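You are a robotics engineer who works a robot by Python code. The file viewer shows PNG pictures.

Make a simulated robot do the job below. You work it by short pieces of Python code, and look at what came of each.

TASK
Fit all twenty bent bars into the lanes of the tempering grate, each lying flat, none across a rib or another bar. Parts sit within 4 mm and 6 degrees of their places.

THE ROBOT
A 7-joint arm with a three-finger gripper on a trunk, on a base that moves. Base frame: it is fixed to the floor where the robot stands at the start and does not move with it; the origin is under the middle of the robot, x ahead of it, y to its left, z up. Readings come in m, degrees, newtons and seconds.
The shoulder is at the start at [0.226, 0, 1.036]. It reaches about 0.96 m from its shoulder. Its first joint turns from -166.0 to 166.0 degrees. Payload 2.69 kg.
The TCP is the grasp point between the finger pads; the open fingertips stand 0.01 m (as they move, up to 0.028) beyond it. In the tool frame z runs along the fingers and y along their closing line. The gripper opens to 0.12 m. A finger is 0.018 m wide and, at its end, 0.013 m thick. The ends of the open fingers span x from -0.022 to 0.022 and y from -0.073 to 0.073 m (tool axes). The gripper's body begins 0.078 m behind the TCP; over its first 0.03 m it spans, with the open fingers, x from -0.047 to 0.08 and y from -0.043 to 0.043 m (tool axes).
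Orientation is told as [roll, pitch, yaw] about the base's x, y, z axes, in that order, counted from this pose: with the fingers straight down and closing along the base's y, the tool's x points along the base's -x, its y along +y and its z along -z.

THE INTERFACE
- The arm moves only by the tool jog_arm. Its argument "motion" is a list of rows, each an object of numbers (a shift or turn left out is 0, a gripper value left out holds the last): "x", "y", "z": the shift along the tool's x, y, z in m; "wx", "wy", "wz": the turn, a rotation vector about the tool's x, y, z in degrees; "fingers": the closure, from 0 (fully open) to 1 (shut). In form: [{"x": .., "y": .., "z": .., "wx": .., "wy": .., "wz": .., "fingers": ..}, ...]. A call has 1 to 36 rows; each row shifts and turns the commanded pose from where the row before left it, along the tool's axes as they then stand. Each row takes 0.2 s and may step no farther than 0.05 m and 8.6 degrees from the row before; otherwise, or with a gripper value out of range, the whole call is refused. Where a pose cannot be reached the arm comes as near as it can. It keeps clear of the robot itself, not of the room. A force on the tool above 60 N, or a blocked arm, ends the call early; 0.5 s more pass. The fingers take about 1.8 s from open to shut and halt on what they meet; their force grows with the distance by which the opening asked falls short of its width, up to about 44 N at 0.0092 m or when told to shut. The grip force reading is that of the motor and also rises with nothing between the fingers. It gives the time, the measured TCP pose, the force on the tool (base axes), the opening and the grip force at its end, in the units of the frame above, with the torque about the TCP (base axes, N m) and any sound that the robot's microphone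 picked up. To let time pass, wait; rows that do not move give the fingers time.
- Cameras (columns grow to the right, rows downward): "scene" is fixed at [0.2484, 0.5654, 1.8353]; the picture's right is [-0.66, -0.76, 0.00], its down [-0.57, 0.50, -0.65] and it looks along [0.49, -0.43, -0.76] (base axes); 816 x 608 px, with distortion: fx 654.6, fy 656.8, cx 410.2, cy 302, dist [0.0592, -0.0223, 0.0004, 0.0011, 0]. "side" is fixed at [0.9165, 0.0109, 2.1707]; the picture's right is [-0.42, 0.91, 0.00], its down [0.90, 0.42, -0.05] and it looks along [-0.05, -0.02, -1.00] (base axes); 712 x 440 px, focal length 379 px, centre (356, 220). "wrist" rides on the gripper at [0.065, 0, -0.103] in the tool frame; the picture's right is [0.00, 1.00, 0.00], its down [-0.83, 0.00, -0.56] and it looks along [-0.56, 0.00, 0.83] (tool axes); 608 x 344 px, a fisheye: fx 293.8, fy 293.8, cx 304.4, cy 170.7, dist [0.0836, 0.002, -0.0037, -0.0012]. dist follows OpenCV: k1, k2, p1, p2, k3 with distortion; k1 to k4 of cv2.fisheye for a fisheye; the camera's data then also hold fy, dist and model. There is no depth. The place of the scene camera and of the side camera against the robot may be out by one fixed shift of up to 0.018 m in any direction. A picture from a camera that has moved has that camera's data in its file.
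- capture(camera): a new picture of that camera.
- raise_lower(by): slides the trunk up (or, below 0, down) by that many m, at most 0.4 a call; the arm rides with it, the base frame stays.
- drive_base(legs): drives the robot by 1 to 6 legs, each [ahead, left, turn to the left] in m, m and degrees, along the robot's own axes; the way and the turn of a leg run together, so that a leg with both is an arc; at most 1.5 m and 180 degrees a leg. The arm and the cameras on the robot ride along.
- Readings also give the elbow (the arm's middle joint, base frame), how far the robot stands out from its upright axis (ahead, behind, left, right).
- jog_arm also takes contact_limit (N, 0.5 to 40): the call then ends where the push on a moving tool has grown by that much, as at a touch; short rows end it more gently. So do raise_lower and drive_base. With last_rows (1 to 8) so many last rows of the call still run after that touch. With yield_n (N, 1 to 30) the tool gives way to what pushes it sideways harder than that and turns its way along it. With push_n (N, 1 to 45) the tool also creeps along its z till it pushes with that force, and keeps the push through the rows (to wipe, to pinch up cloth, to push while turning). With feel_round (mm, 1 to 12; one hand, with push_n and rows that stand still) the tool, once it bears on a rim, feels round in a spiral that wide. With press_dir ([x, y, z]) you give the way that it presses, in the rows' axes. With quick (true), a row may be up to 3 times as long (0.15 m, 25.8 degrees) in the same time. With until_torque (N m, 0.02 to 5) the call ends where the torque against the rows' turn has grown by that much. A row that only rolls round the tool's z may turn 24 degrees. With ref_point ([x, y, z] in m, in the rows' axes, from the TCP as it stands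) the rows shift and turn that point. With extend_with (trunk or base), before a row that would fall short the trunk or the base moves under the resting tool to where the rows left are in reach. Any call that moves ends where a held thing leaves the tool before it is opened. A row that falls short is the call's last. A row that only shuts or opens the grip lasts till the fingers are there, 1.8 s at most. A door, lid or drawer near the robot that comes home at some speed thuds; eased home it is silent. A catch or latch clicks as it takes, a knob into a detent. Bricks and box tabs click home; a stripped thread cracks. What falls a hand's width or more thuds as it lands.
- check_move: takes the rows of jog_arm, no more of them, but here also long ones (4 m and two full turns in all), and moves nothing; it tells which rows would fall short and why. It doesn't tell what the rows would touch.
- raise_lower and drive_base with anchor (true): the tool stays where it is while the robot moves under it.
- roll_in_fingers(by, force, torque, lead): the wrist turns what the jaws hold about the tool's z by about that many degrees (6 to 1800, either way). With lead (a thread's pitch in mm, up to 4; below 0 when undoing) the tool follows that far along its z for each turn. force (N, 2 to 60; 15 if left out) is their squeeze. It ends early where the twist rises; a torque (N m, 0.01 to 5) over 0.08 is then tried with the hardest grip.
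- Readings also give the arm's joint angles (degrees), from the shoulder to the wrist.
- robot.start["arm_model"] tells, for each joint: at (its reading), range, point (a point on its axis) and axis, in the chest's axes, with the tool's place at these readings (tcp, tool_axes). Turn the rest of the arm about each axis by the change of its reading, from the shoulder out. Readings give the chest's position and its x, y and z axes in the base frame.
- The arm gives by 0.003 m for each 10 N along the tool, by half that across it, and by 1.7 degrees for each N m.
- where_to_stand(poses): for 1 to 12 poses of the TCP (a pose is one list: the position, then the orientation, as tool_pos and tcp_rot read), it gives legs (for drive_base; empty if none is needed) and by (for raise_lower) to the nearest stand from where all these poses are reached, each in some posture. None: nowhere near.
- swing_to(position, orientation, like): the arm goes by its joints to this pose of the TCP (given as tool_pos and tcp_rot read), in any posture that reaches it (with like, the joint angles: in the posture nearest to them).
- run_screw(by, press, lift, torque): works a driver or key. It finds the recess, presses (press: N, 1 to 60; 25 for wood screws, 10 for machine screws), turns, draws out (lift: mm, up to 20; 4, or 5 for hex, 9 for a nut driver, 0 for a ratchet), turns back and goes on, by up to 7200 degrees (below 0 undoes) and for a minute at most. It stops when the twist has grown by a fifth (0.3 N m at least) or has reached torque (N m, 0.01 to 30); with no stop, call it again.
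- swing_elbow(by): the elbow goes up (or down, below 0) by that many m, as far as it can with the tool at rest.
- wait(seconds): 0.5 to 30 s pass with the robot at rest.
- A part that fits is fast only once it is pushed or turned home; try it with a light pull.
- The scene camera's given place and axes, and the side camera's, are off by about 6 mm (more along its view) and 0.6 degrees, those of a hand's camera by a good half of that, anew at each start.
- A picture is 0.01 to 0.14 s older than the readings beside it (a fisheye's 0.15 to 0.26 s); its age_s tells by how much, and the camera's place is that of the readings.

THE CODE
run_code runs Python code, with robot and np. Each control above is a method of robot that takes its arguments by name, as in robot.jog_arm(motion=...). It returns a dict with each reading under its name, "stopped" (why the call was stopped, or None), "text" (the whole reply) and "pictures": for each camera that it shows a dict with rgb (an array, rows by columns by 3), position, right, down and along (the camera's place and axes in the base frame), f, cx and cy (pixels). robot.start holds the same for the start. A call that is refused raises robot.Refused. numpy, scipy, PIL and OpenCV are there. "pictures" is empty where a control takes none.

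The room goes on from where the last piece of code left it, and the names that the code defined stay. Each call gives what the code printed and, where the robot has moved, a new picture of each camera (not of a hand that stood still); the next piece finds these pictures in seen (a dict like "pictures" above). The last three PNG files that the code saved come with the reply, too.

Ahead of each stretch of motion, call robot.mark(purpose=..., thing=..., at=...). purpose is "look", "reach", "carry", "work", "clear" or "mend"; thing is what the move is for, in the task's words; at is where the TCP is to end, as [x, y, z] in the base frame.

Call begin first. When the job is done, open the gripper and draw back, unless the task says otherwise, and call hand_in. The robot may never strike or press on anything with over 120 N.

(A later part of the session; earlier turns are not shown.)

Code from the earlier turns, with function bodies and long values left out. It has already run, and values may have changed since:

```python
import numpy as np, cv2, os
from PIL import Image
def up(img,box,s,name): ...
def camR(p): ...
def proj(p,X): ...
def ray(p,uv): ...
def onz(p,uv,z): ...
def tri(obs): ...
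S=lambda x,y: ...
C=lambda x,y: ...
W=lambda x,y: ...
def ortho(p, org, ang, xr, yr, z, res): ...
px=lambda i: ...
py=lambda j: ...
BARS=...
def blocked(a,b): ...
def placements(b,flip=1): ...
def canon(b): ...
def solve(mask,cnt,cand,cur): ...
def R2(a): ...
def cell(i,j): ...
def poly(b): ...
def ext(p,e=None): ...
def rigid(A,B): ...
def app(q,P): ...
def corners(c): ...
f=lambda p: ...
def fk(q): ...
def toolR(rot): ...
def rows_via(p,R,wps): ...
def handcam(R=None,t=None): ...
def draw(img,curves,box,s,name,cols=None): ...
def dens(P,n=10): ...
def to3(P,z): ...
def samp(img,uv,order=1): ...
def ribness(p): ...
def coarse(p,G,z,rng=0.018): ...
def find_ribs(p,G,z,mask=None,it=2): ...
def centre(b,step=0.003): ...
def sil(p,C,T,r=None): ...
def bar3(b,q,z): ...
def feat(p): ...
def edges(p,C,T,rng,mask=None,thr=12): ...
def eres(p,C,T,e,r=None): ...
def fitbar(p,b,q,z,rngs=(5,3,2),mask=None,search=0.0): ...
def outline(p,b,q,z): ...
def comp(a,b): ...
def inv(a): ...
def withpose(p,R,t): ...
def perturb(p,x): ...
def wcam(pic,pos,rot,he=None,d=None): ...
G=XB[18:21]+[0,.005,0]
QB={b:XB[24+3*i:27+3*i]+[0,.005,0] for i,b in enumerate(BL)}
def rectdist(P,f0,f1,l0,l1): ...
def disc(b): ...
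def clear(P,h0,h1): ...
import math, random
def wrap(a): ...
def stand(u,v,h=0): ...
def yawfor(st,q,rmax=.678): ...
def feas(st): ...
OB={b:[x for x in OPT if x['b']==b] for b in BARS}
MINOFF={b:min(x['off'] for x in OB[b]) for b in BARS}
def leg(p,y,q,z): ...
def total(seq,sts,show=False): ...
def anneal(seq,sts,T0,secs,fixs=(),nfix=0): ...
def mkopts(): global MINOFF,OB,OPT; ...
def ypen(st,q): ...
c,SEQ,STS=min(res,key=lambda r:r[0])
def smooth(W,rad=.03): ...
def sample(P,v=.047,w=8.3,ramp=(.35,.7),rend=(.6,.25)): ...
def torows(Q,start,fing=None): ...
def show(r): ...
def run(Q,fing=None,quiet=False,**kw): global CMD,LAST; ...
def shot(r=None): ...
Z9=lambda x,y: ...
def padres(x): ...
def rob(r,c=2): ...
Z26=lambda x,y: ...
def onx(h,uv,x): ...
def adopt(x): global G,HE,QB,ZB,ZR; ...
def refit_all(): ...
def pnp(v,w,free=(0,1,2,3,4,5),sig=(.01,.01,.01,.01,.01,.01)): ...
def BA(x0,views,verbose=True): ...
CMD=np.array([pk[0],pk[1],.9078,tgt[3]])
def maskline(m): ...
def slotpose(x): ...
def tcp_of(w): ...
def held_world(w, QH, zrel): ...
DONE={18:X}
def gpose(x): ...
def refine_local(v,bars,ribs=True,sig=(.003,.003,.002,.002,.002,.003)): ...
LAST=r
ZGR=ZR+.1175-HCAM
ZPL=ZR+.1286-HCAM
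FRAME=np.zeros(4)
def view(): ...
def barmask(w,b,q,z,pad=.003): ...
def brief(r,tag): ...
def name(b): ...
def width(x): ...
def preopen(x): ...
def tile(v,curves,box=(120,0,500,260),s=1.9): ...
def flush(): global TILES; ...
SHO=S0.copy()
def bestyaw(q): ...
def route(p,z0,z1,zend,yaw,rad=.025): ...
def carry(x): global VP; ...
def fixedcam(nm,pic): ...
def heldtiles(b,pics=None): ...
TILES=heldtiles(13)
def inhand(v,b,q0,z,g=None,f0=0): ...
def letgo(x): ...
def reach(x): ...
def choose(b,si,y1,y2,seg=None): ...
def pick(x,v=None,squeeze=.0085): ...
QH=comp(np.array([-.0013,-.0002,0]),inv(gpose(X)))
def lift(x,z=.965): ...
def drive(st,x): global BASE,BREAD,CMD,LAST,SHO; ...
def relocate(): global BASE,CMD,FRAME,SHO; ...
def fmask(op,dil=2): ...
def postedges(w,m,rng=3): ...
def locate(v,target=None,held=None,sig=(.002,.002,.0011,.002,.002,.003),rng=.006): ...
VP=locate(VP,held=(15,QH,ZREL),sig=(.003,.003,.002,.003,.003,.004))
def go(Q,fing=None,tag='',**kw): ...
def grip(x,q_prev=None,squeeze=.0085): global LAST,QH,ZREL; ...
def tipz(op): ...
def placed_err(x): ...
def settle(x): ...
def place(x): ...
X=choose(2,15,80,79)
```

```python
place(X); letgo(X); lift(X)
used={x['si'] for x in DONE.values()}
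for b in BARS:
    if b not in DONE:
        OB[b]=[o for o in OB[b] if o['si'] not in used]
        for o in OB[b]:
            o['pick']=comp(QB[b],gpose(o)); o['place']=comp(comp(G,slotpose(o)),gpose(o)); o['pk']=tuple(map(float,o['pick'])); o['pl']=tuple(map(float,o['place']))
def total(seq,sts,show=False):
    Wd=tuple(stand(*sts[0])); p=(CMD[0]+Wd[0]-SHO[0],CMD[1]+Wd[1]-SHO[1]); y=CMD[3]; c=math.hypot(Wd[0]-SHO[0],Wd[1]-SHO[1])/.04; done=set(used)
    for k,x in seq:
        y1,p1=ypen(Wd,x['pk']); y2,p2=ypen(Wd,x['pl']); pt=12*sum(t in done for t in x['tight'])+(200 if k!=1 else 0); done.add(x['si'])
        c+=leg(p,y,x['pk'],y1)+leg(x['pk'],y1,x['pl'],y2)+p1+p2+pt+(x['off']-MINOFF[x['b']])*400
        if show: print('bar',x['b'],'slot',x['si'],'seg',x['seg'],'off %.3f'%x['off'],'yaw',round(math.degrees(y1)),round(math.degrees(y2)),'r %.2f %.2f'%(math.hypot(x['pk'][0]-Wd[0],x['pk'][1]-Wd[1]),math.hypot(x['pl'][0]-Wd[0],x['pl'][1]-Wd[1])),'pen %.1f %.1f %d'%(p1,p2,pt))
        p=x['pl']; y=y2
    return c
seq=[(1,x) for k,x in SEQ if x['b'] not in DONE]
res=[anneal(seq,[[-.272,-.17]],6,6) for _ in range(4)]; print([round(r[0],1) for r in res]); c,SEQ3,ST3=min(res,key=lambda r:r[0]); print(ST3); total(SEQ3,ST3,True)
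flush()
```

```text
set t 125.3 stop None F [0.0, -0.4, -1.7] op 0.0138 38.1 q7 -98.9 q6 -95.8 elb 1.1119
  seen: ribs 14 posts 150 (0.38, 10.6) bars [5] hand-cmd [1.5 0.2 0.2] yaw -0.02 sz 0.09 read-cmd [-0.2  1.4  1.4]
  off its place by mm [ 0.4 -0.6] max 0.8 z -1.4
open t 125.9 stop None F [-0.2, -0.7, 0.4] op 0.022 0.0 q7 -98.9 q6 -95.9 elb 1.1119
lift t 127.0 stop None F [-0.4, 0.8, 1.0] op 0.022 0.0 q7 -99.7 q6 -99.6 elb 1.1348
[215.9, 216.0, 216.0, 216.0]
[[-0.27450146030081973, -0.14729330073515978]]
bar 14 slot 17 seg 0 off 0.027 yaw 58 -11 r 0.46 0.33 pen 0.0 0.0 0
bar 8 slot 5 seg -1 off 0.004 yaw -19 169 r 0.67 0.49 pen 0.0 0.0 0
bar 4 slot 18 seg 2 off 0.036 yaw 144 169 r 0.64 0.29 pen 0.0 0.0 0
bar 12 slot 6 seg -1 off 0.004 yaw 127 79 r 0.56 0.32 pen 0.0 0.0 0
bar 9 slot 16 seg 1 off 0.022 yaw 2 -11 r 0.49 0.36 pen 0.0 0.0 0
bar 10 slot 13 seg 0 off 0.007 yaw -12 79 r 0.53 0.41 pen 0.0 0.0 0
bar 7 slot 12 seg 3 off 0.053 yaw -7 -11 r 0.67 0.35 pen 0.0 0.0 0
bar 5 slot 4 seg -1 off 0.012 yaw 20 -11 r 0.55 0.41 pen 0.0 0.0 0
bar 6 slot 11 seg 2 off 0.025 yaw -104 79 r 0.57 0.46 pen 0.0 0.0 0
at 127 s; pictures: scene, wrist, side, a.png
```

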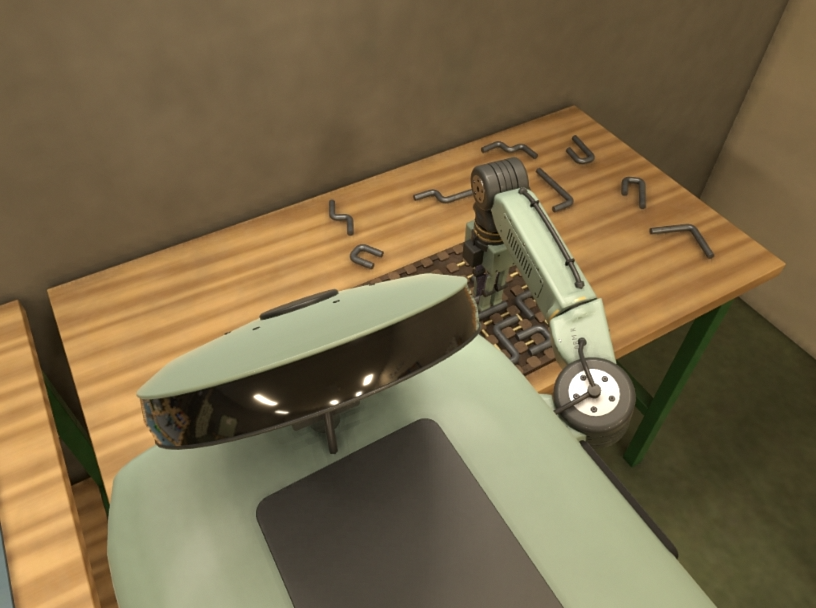

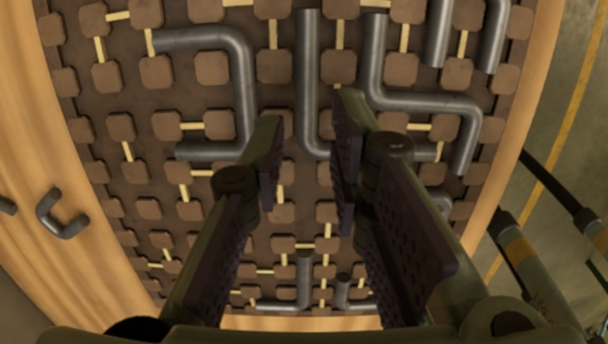

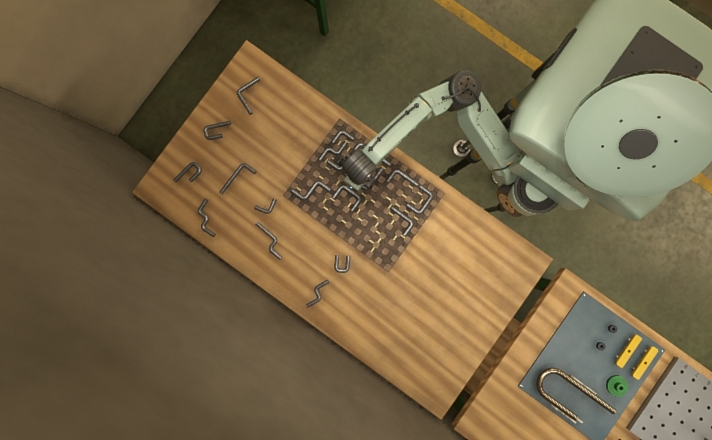

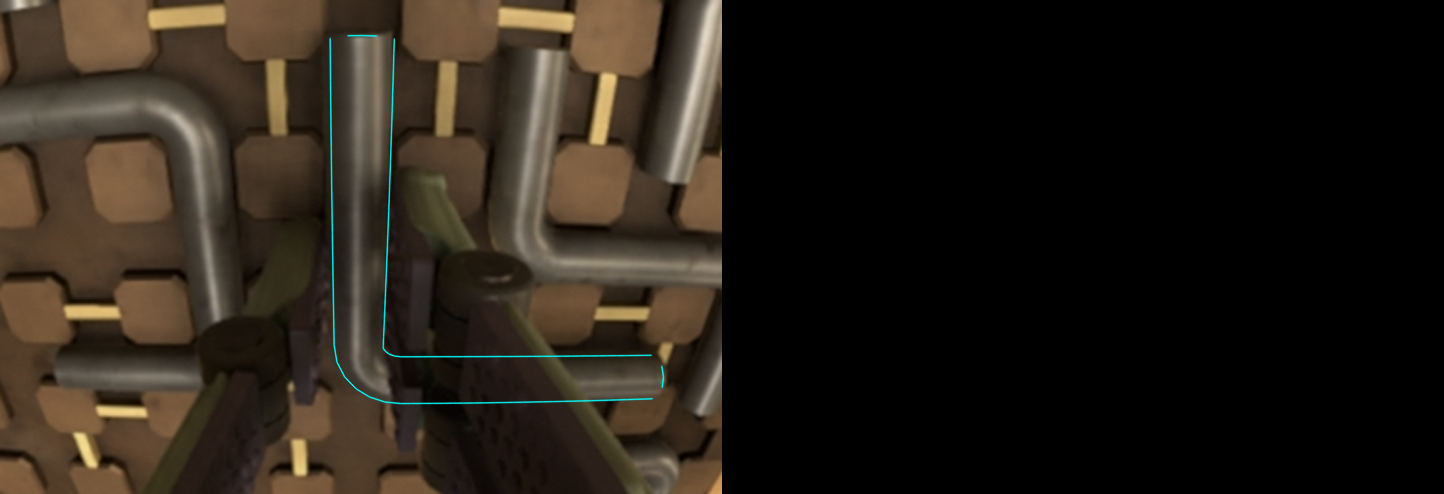

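```python
drive(stand(-.272,-.16),OB[14][0])
X=SEQ3[0][1]
v=view(); v['pos']=np.array(LAST['tool_pos'])+FRAME[:3]; v=locate(v,sig=(.005,.005,.002,.002,.002,.006),rng=.01)
tile(v,[c for b,q in v['Q'].items() for c in outline(v['w'],b,q,ZB)]+list(v['ribs'].values()),(0,0,608,344),2); Image.fromarray(TILES.pop()).save('a.png')
```

```text
leg [-0.006  -0.5512] 0.11182457959184798
t 131.6 stop None pos [0.6399, -0.5866, 0.9658] rot [0.2, 0.1, 79.3] F [0.5, -0.1, 0.3] op 0.022 0.1 q [111.7, 104.7, -77.7, 99.3, 106.4, -99.6, -99.7] elb z 1.133 tr 0.001
base [ 0.2583 -0.0739 -0.1937] wanted [ 0.2593 -0.0776 -0.1877]
CMD [ 0.6397 -0.5853  0.965   1.3805] 79.09793011119972 shoulder in grate frame [-0.273  -0.1571 -0.0072]
  seen: ribs 0 posts 0  bars [12, 14] hand-cmd [ 0.3 -0.6  0.8] yaw 0.07 sz 0.88 read-cmd [ 0.2 -1.8  0.8]
at 132 s; pictures: scene, wrist, side, a.png
```

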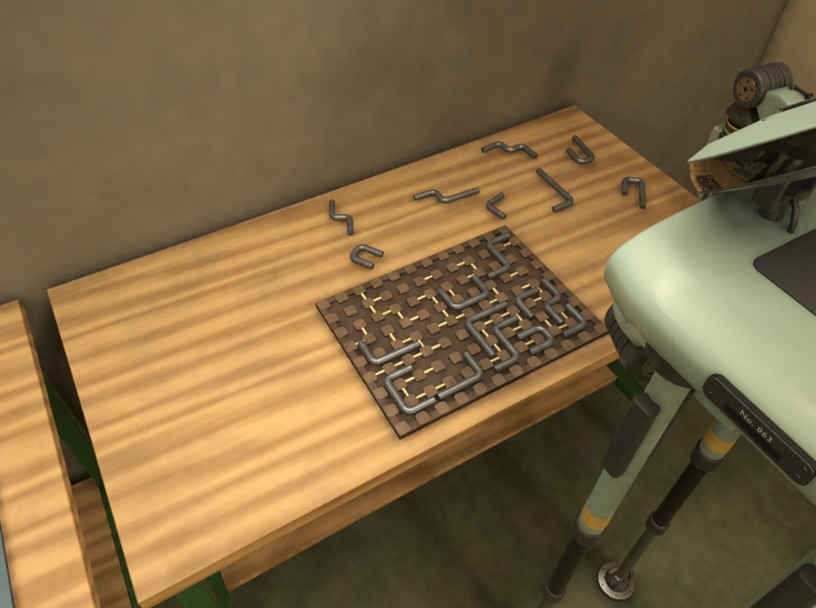

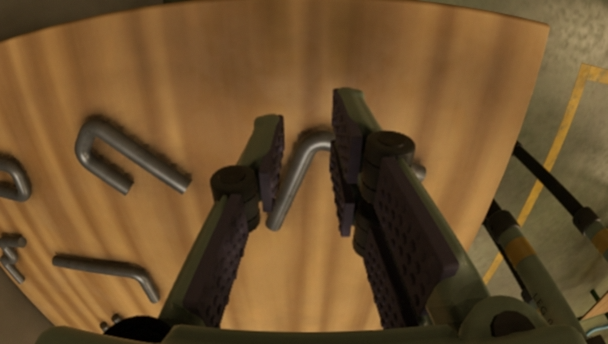

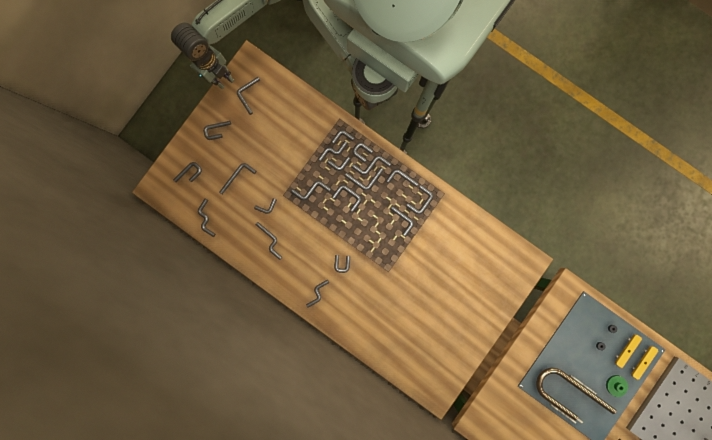

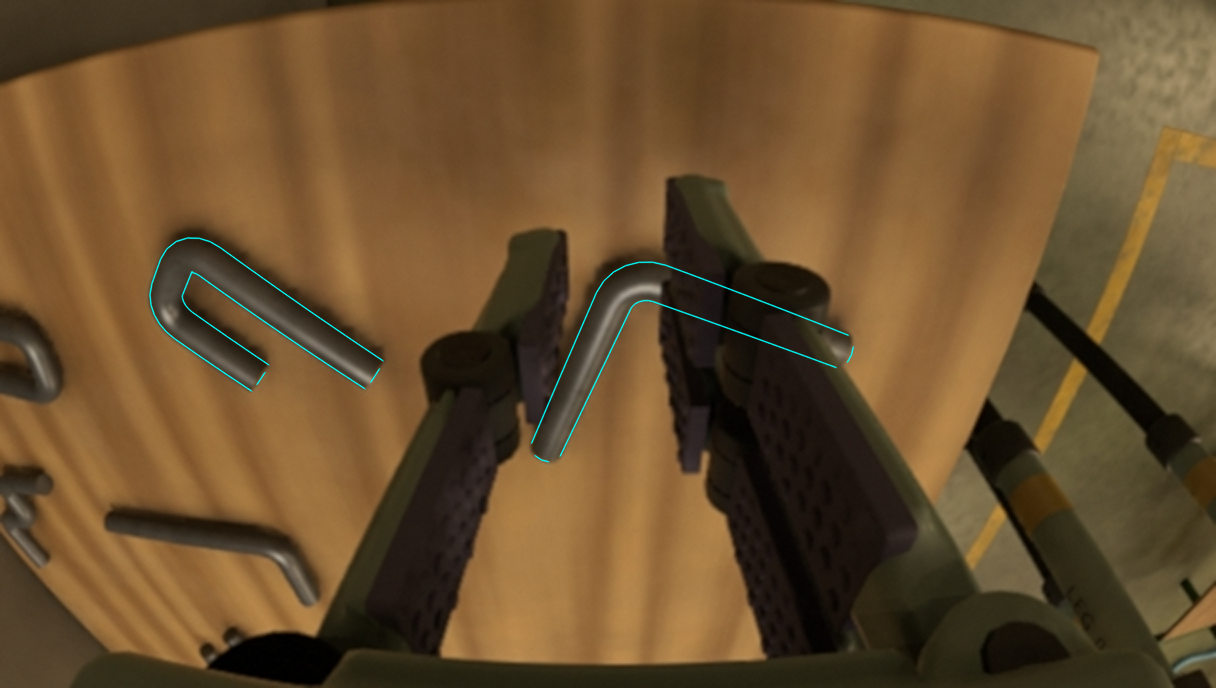

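```python
pk=comp(QB[14],gpose(X)); y=bestyaw(pk)
Q=sample(smooth([CMD,[pk[0],pk[1],.943,y]]),ramp=(.4,),rend=(.5,.2,.04)); robot.mark(purpose='reach',thing=name(14),at=[pk[0],pk[1],ZGR])
go(Q,[1-preopen(X)/.12]*len(Q),tag='reach'); pick(X,squeeze=.0095); carry(X); flush()
```

```text
reach t 133.0 stop None F [-0.1, 0.0, -0.1] op 0.0322 0.1 q7 -68.9 q6 -95.0 elb 1.1386
  seen: ribs 0 posts 0  bars [12, 14] hand-cmd [-0.2 -1.6  1.4] yaw 0.1 sz 0.42 read-cmd [ 0.9 -1.4  1.2]
down t 134.0 stop None F [0.8, 0.2, -0.1] op 0.0322 0.0 q7 -67.4 q6 -92.3 elb 1.1209
  seen: ribs 0 posts 0  bars [12, 14] hand-cmd [ 0.9 -0.5  2.2] yaw 0.01 sz 0.37 read-cmd [ 0.3 -0.7  1.2]
  left over [-1.  -1.5 -0.8  7.8]
grip t 135.2 stop None F [-0.4, 0.5, 0.0] op 0.0142 39.4 q7 -67.4 q6 -92.3 elb 1.1209
  in hand [-1.7 -0.   0.5] rms 0.37 43 r 6.67 zrel -25.0
carry t 138.1 stop None F [0.1, 0.2, -1.4] op 0.0142 38.7 q7 58.3 q6 -91.3 elb 1.1597
  seen: ribs 7 posts 87 (0.22, 10.6) bars [10] hand-cmd [-0.1 -1.  -0.4] yaw 0.06 sz 0.25 read-cmd [-1.1 -2.4 -0.1]
at 138 s; pictures: scene, wrist, side, a.png
```

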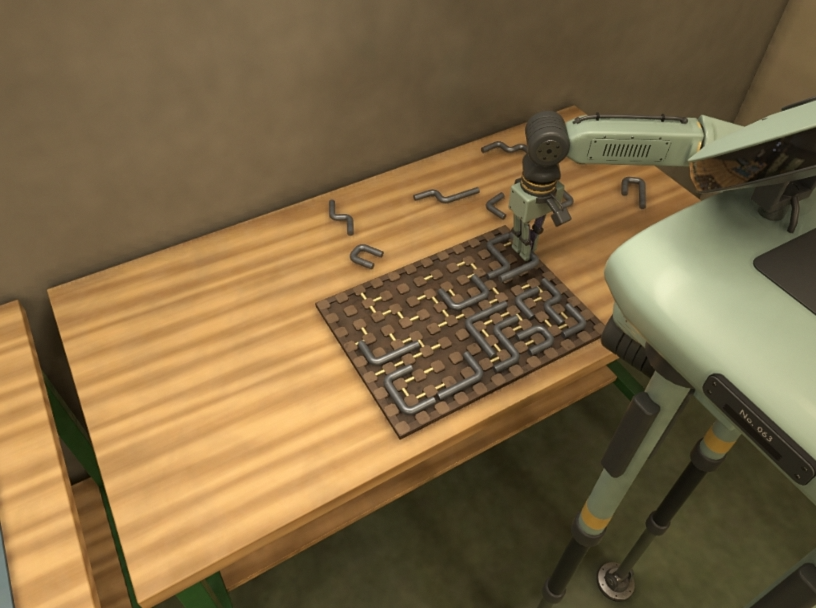

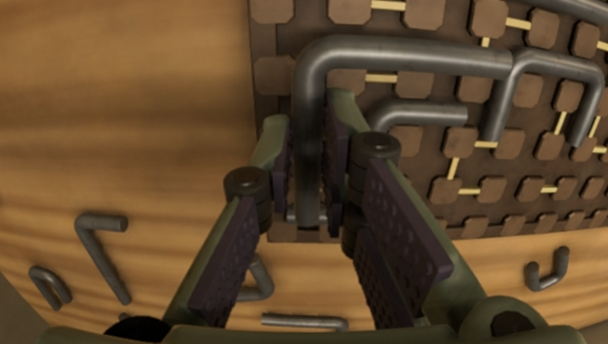

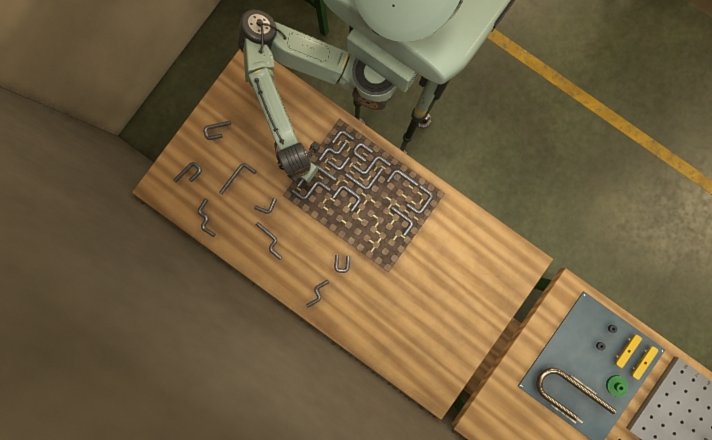

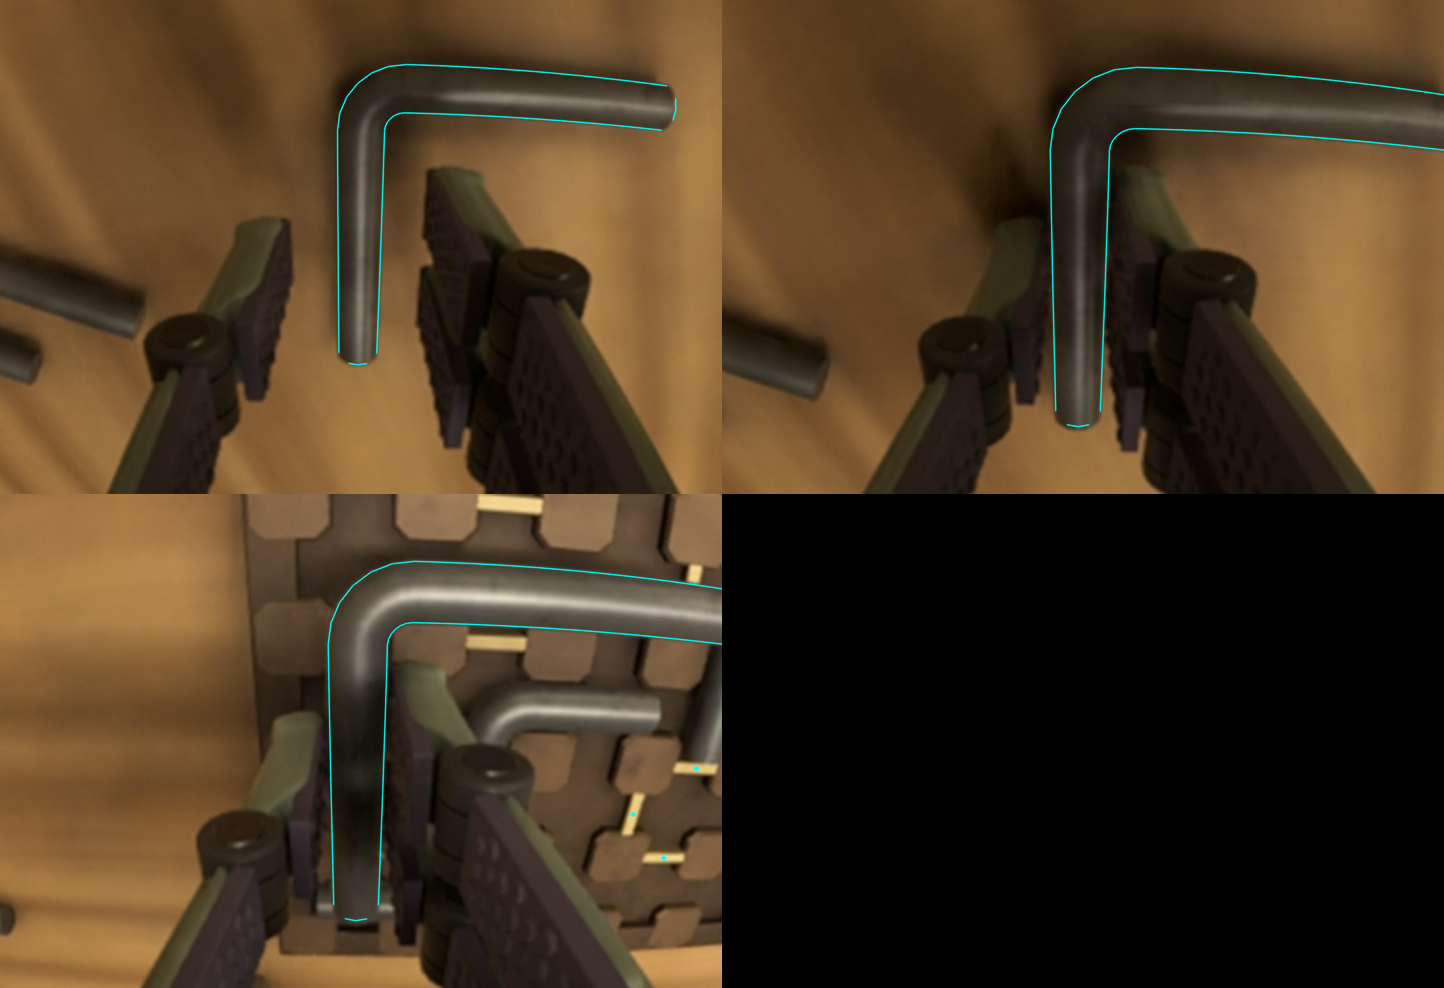

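```python
place(X); letgo(X); X=SEQ3[1][1]; print(X['b'],np.linalg.norm(X['pick'][:2]-SHO[:2])); reach(X); pick(X); carry(X); flush()
```

```text
set t 139.2 stop None F [0.2, 0.1, -2.5] op 0.0142 39.0 q7 59.2 q6 -89.6 elb 1.1499
  seen: ribs 6 posts 86 (0.32, 10.5) bars [10] hand-cmd [-0.5 -1.3 -0.3] yaw 0.1 sz 0.22 read-cmd [-0.7 -1.4 -1. ]
  off its place by mm [-0.4 -0.3] max 0.6 z 0.1
open t 139.9 stop None F [0.1, -1.3, 0.4] op 0.0219 0.2 q7 59.3 q6 -89.6 elb 1.15
8 0.6656475224473072
reach t 142.7 stop None F [0.4, 0.5, 0.5] op 0.07 0.1 q7 1.6 q6 -100.8 elb 1.1101
  seen: ribs 0 posts 0  bars [7, 8, 10] hand-cmd [-0.   0.4  2. ] yaw 0.01 sz 0.38 read-cmd [-0.1  0.3  2.4]
down t 144.0 stop None F [-0.5, 0.0, -0.1] op 0.07 0.1 q7 2.8 q6 -97.2 elb 1.0931
  seen: ribs 0 posts 0  bars [7, 8, 10] hand-cmd [-0.6  0.   0.6] yaw 0.07 sz 0.27 read-cmd [ 0.6 -1.1  0.8]
  left over [ 0.3  0.2  1.4 -1.6]
grip t 145.0 stop None F [-0.1, -0.4, 0.1] op 0.0521 35.2 q7 2.7 q6 -97.4 elb 1.0967
  in hand [-0.1 -0.1 -0.8] rms 0.25 81 r 6.72 zrel -24.1
carry t 150.7 stop None F [0.1, -0.3, -1.9] op 0.0521 35.4 q7 -88.6 q6 -98.6 elb 1.1167
  seen: ribs 16 posts 109 (0.31, 10.7) bars [] hand-cmd [-0.3 -1.2 -1.9] yaw -0.05 sz 0.22 read-cmd [-2.  -1.3 -2.6]
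at 151 s; pictures: scene, wrist, side, a.png
```

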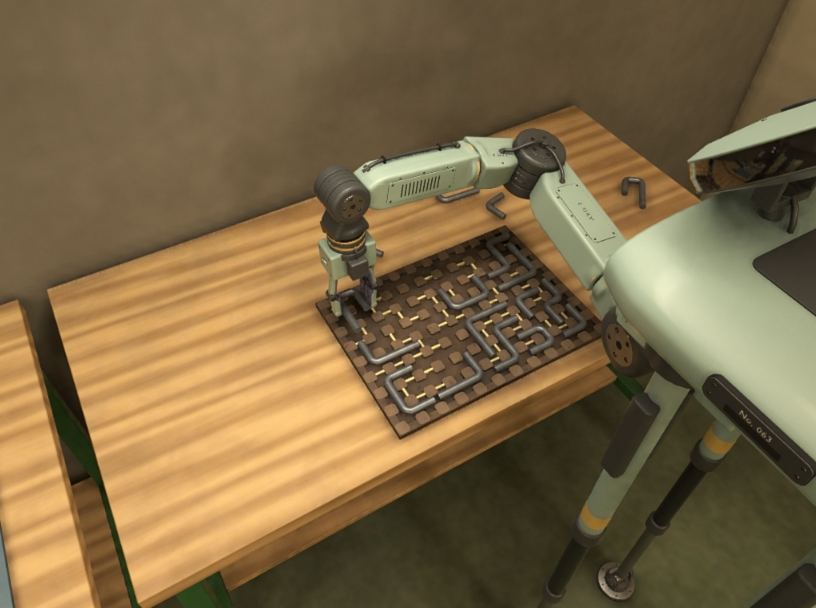

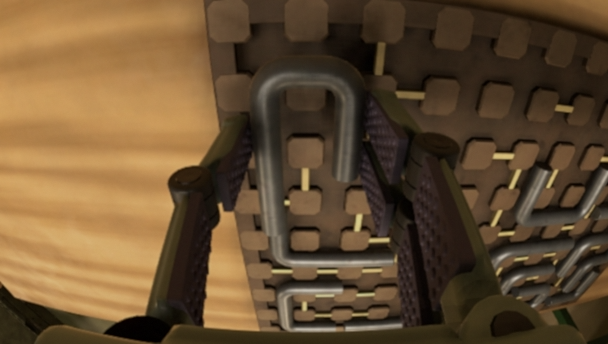

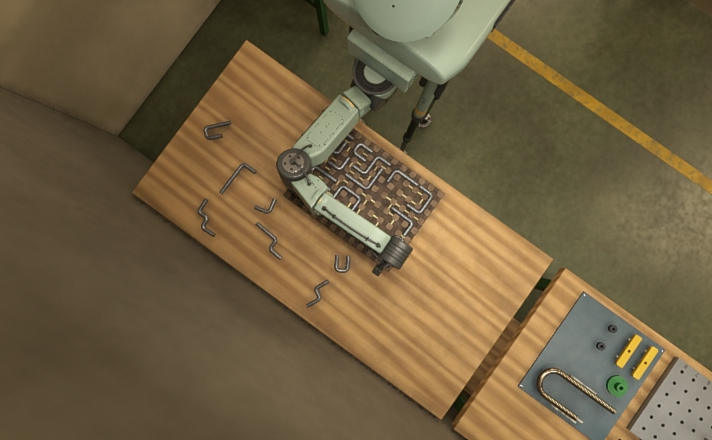

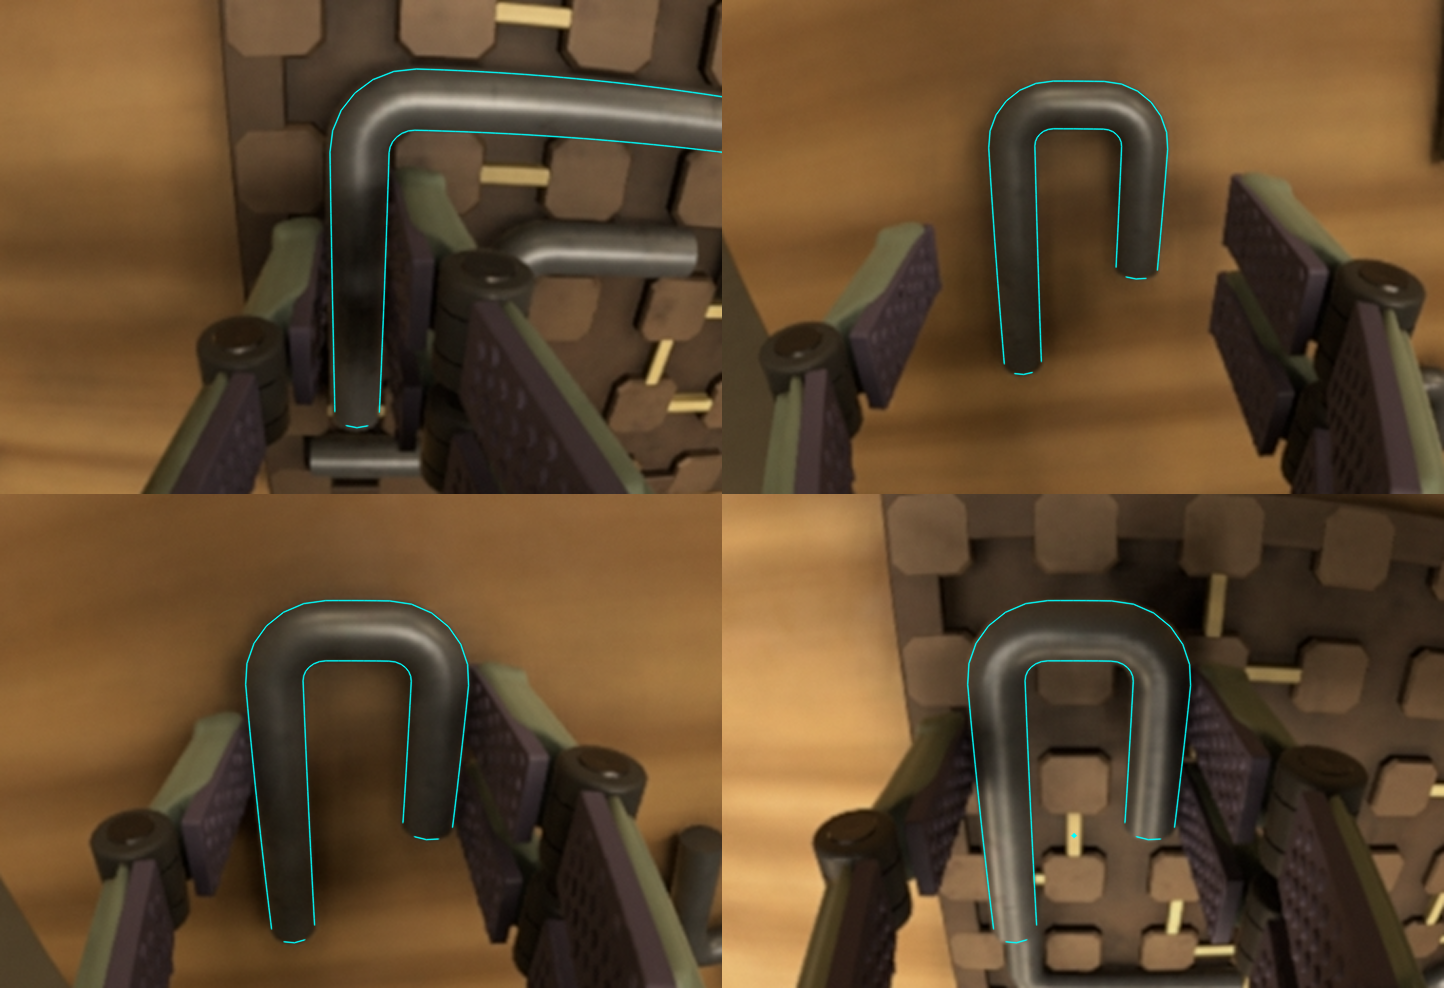

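```python
place(X); letgo(X); X=SEQ3[2][1]; gp=comp(inv(G),X['pick']); print(X['b'],gp,'camera at',app(gp,[-.10,0])); assert app(gp,[-.10,0])[0]<.44
reach(X); pick(X,squeeze=.0095); carry(X); flush()
```

```text
set t 151.8 stop None F [-0.6, 0.6, -1.6] op 0.0521 35.2 q7 -87.9 q6 -97.4 elb 1.1042
  seen: ribs 11 posts 101 (0.31, 10.6) bars [] hand-cmd [-0.9 -0.6 -1.4] yaw -0.08 sz 0.23 read-cmd [-2.8  0.3 -2.1]
  off its place by mm [-0.6  0.6] max 0.9 z 0.5
open t 152.4 stop None F [0.2, 0.3, -0.5] op 0.0592 0.1 q7 -87.9 q6 -97.4 elb 1.1016
4 [0.3249 0.0661 2.6986] camera at [0.4152 0.0232]
reach t 154.8 stop None F [-0.9, -0.4, 0.5] op 0.0323 0.0 q7 -102.7 q6 -100.2 elb 1.11
  seen: ribs 3 posts 0  bars [4, 5] hand-cmd [-1.2 -0.6 -0.6] yaw 0.13 sz 0.41 read-cmd [-2.9 -0.4 -1.5]
down t 155.9 stop None F [-1.0, -0.3, 0.0] op 0.0323 0.1 q7 -102.1 q6 -98.0 elb 1.0922
  seen: ribs 0 posts 0  bars [4, 5] hand-cmd [-0.6 -0.4 -0.4] yaw -0.02 sz 0.48 read-cmd [-1.7 -0.8 -1.9]
  left over [-0.6  0.  -0.2  3. ]
grip t 157.1 stop None F [0.4, -0.5, 0.5] op 0.0143 38.8 q7 -102.1 q6 -98.1 elb 1.0909
  in hand [ 1.2 -0.4  1.2] rms 0.28 23 r 6.64 zrel -24.4
carry t 160.2 stop None F [-0.1, 0.4, -1.6] op 0.0143 38.7 q7 -70.4 q6 -95.6 elb 1.1305
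  seen: ribs 17 posts 131 (0.19, 10.6) bars [] hand-cmd [-0.7 -1.8 -0.3] yaw 0.32 sz 0.07 read-cmd [-1.5 -1.7  1.5]
at 160 s; pictures: scene, wrist, side, a.png
```

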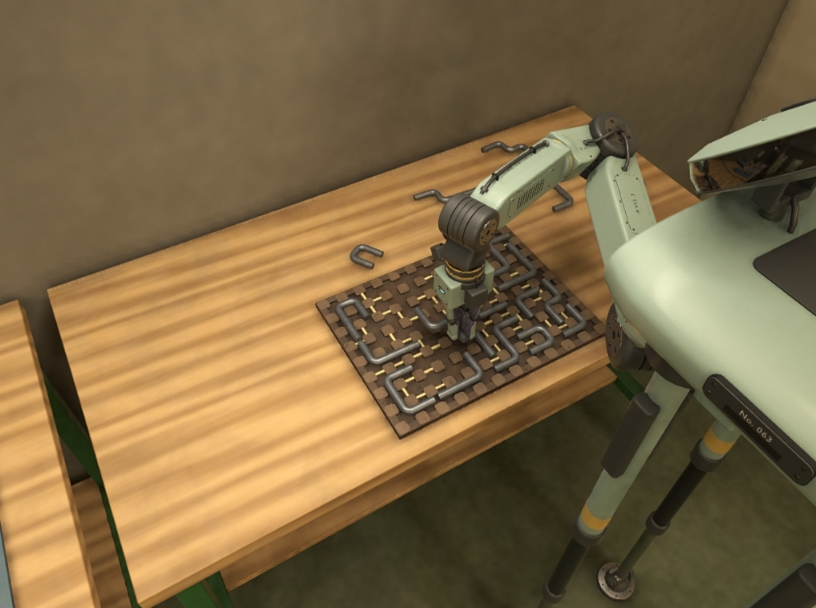

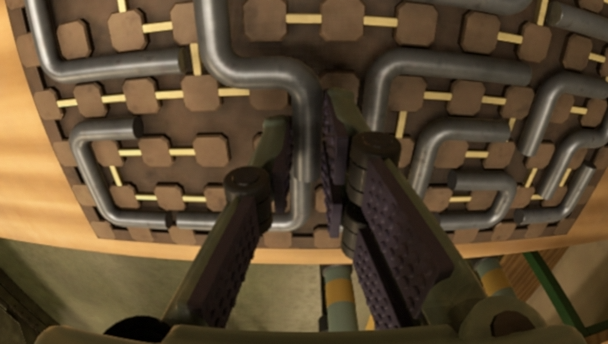

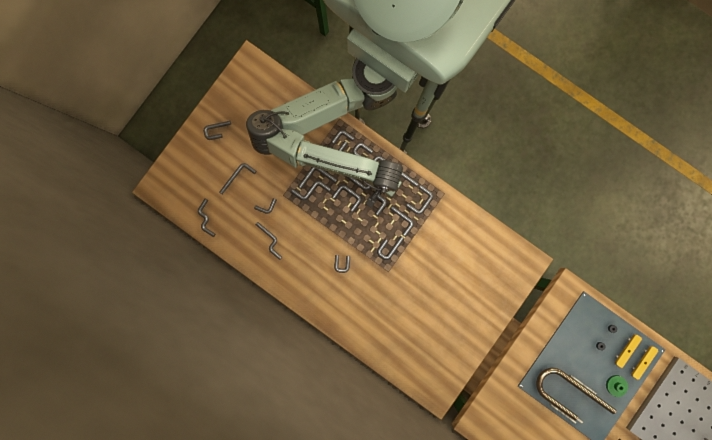

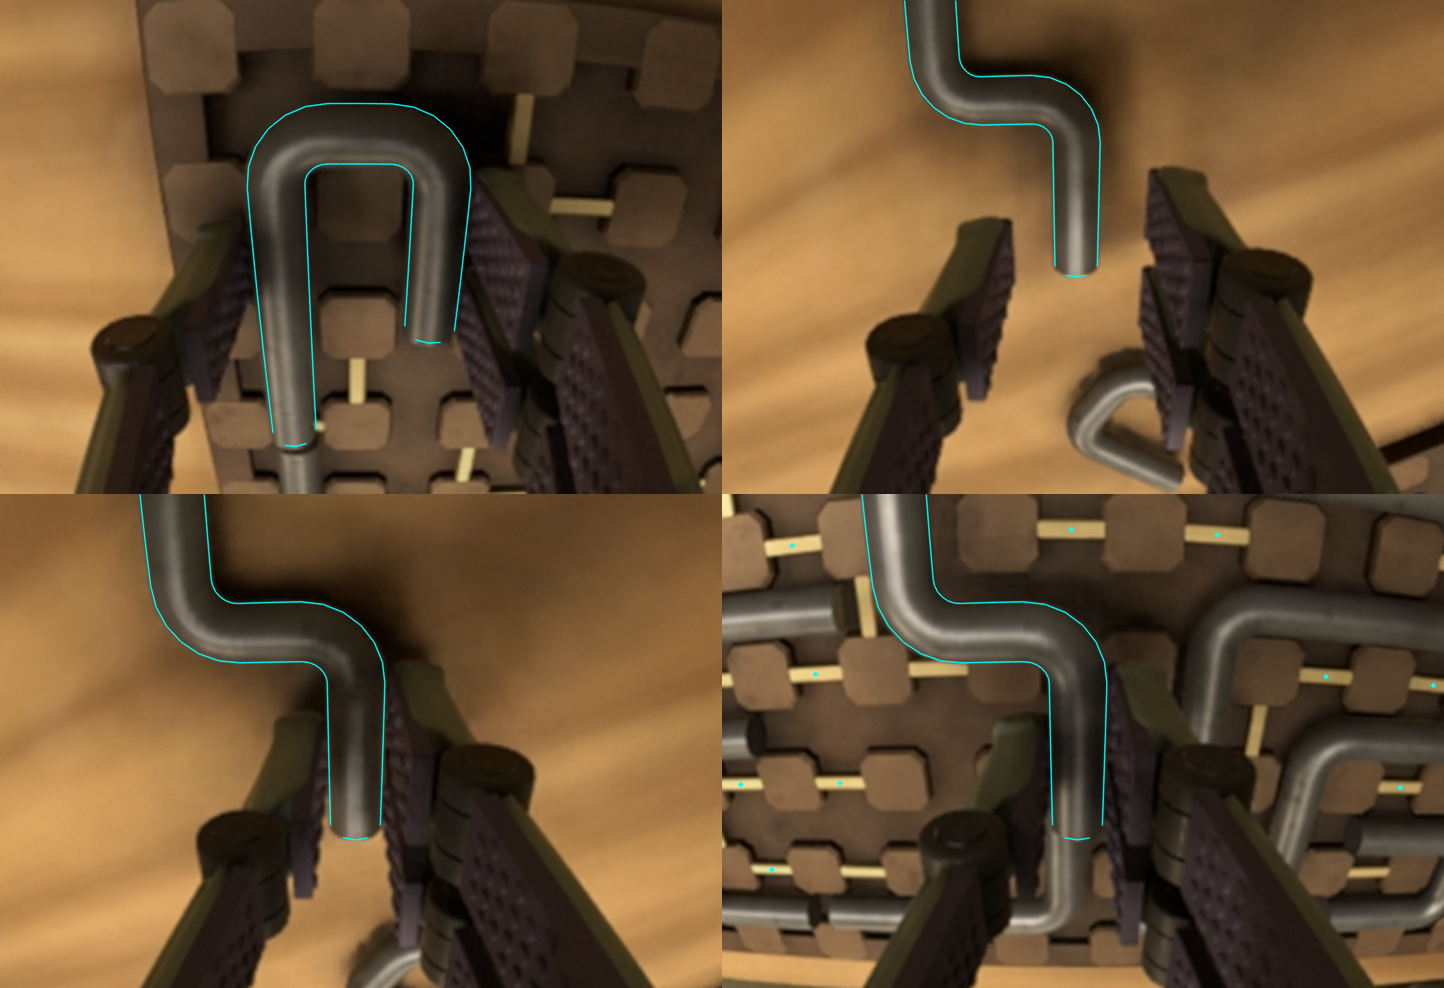

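```python
place(X); letgo(X); X=SEQ3[3][1]; print(X['b']); reach(X); pick(X); carry(X); flush()
```

```text
set t 161.2 stop None F [-0.2, 0.3, -1.4] op 0.0143 38.9 q7 -69.3 q6 -94.0 elb 1.1197
  seen: ribs 18 posts 131 (0.2, 10.5) bars [] hand-cmd [-1.  -1.6 -0.7] yaw 0.18 sz 0.06 read-cmd [-1.9 -0.9  0.2]
  off its place by mm [-0.3  0.2] max 0.4 z -0.4
open t 161.8 stop None F [-0.4, -0.4, -0.5] op 0.0212 0.7 q7 -69.3 q6 -94.0 elb 1.1197
12
reach t 165.8 stop None F [-0.3, -0.3, 0.1] op 0.0699 0.0 q7 -136.7 q6 -101.0 elb 1.1129
  seen: ribs 0 posts 0  bars [10, 12] hand-cmd [ 1.3 -0.   2.1] yaw -0.04 sz 0.38 read-cmd [0.6 0.1 2.9]
down t 166.9 stop None F [-0.7, 0.2, -0.5] op 0.0699 0.0 q7 -136.2 q6 -98.1 elb 1.0898
  seen: ribs 0 posts 0  bars [10, 12] hand-cmd [1.2 0.1 2.7] yaw -0.07 sz 0.31 read-cmd [ 1.1 -0.9  1. ]
  left over [ 0.4 -0.2 -0.5  0.9]
grip t 167.8 stop None F [0.0, 0.1, 0.2] op 0.0519 33.9 q7 -136.7 q6 -98.1 elb 1.0898
  in hand [-0.1 -0.   1.1] rms 0.34 61 r 6.54 zrel -24.7
carry t 171.9 stop None F [-0.2, -0.5, -2.0] op 0.0519 35.6 q7 26.8 q6 -90.4 elb 1.1646
  seen: ribs 10 posts 124 (0.32, 10.6) bars [] hand-cmd [-1.6 -1.6 -0.6] yaw 0.01 sz 0.26 read-cmd [-2.8 -1.1  0.4]
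at 172 s; pictures: scene, wrist, side, a.png
```

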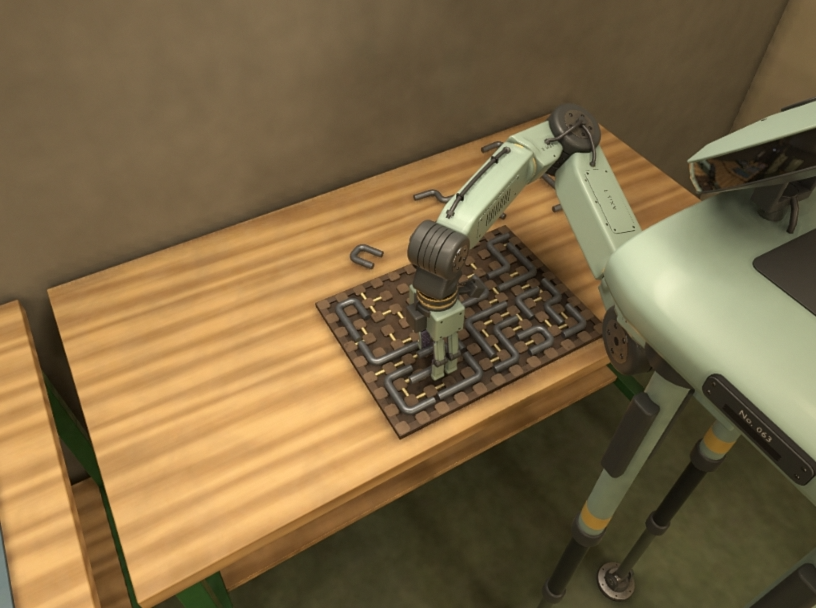

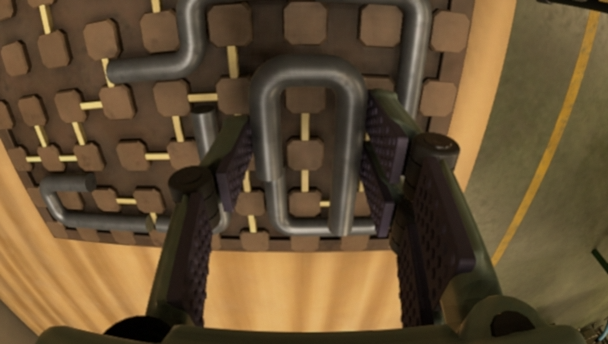

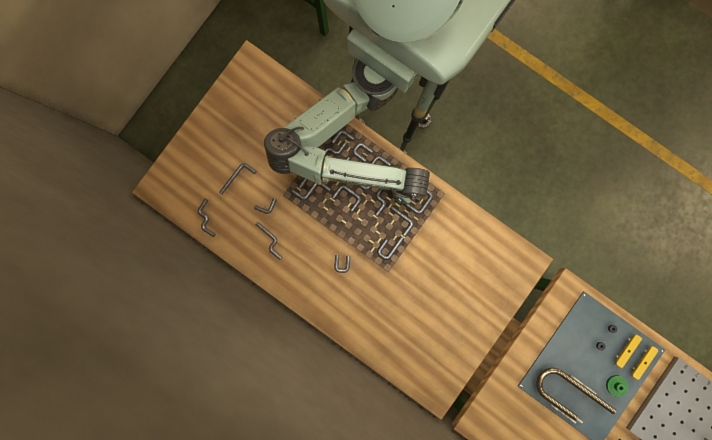

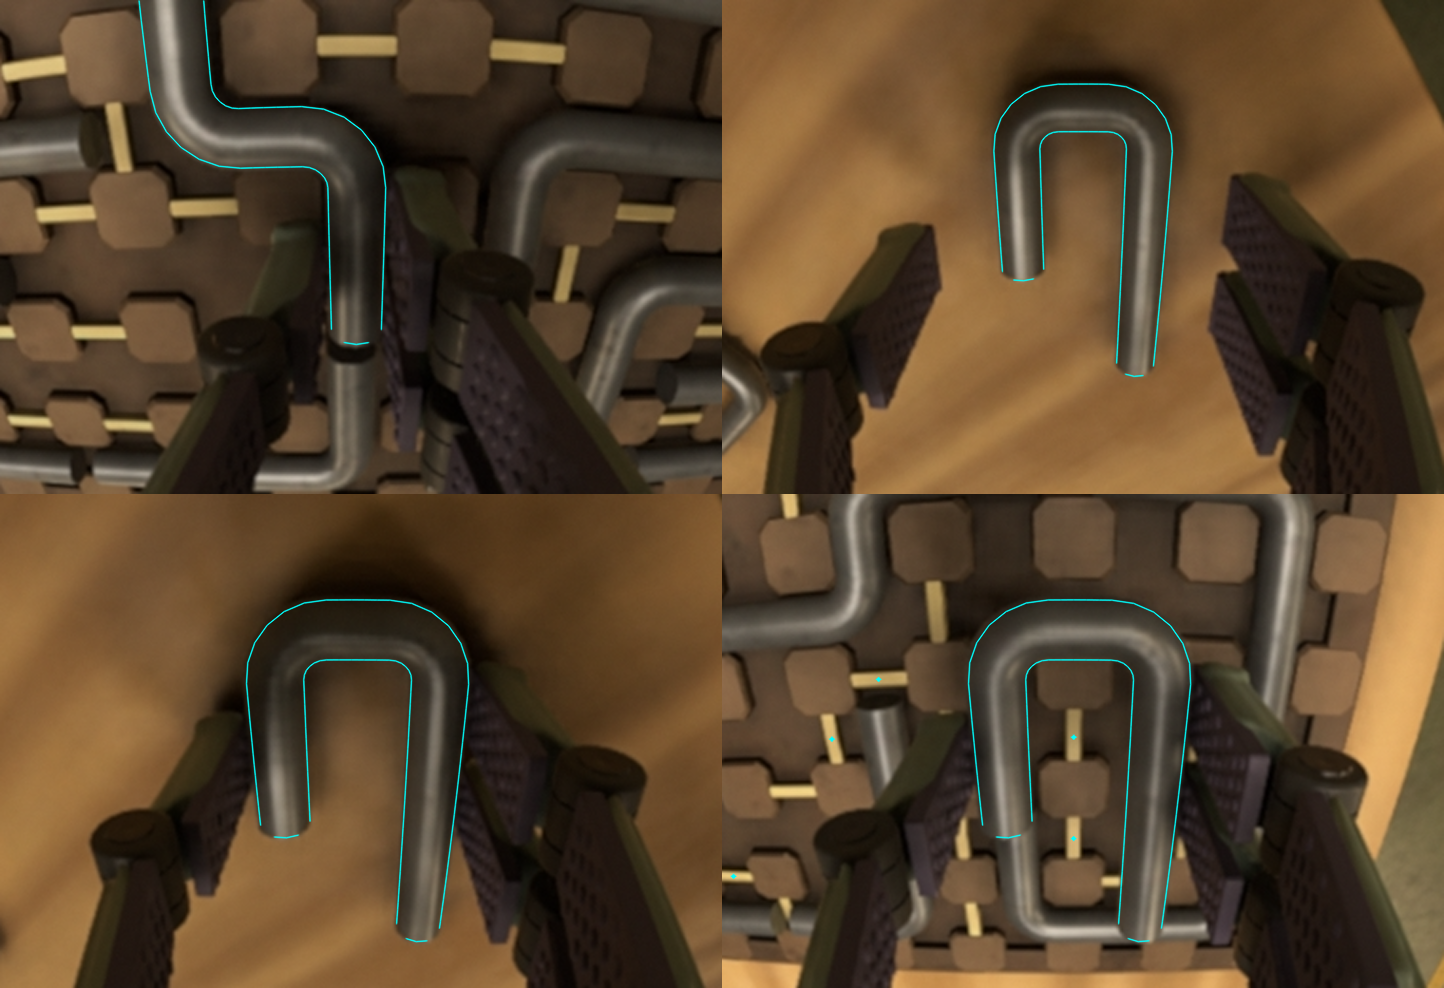

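```python
place(X); letgo(X); X=SEQ3[4][1]; print(X['b'],X['tight']); reach(X); pick(X); carry(X); flush()
```

```text
set t 173.0 stop None F [0.2, 0.9, -2.8] op 0.0519 35.4 q7 27.4 q6 -88.7 elb 1.1518
  seen: ribs 9 posts 108 (0.28, 10.5) bars [] hand-cmd [-1.1 -0.9 -0.8] yaw 0.06 sz 0.2 read-cmd [-1.6 -1.4 -0.2]
  off its place by mm [0.5 0.7] max 0.9 z -0.2
open t 173.6 stop None F [-0.8, -0.5, -0.8] op 0.0601 0.0 q7 27.3 q6 -88.7 elb 1.1516
9 [11]
reach t 176.9 stop None F [-0.7, -0.3, -0.3] op 0.0321 0.2 q7 29.9 q6 -98.4 elb 1.1184
  seen: ribs 0 posts 22 (0.16, 10.6) bars [6, 7, 9, 10] hand-cmd [-0.5  0.7  0.4] yaw 0.25 sz 0.25 read-cmd [-0.7  0.5  0.5]
down t 178.0 stop None F [-1.0, -0.7, -0.4] op 0.0321 0.0 q7 30.8 q6 -95.4 elb 1.1051
  seen: ribs 0 posts 12 (0.11, 10.4) bars [6, 7, 9, 10] hand-cmd [-0.8  1.   0.6] yaw -0.0 sz 0.24 read-cmd [-0.6  0.5  0.8]
  left over [ 0.3 -0.5 -0.2  7.3]
grip t 179.0 stop None F [-0.1, -0.1, 0.7] op 0.0141 31.6 q7 30.9 q6 -95.5 elb 1.1051
  in hand [ 0.6 -0.2  0.5] rms 0.36 14 r 6.68 zrel -24.4
carry t 181.4 stop None F [-0.1, 0.8, -0.4] op 0.0141 31.0 q7 81.5 q6 -91.4 elb 1.1583
  seen: ribs 13 posts 158 (0.24, 10.6) bars [] hand-cmd [-1.  -0.5  0.5] yaw 0.16 sz 0.11 read-cmd [-1.5 -0.4  1.4]
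at 181 s; pictures: scene, wrist, side, a.png
```

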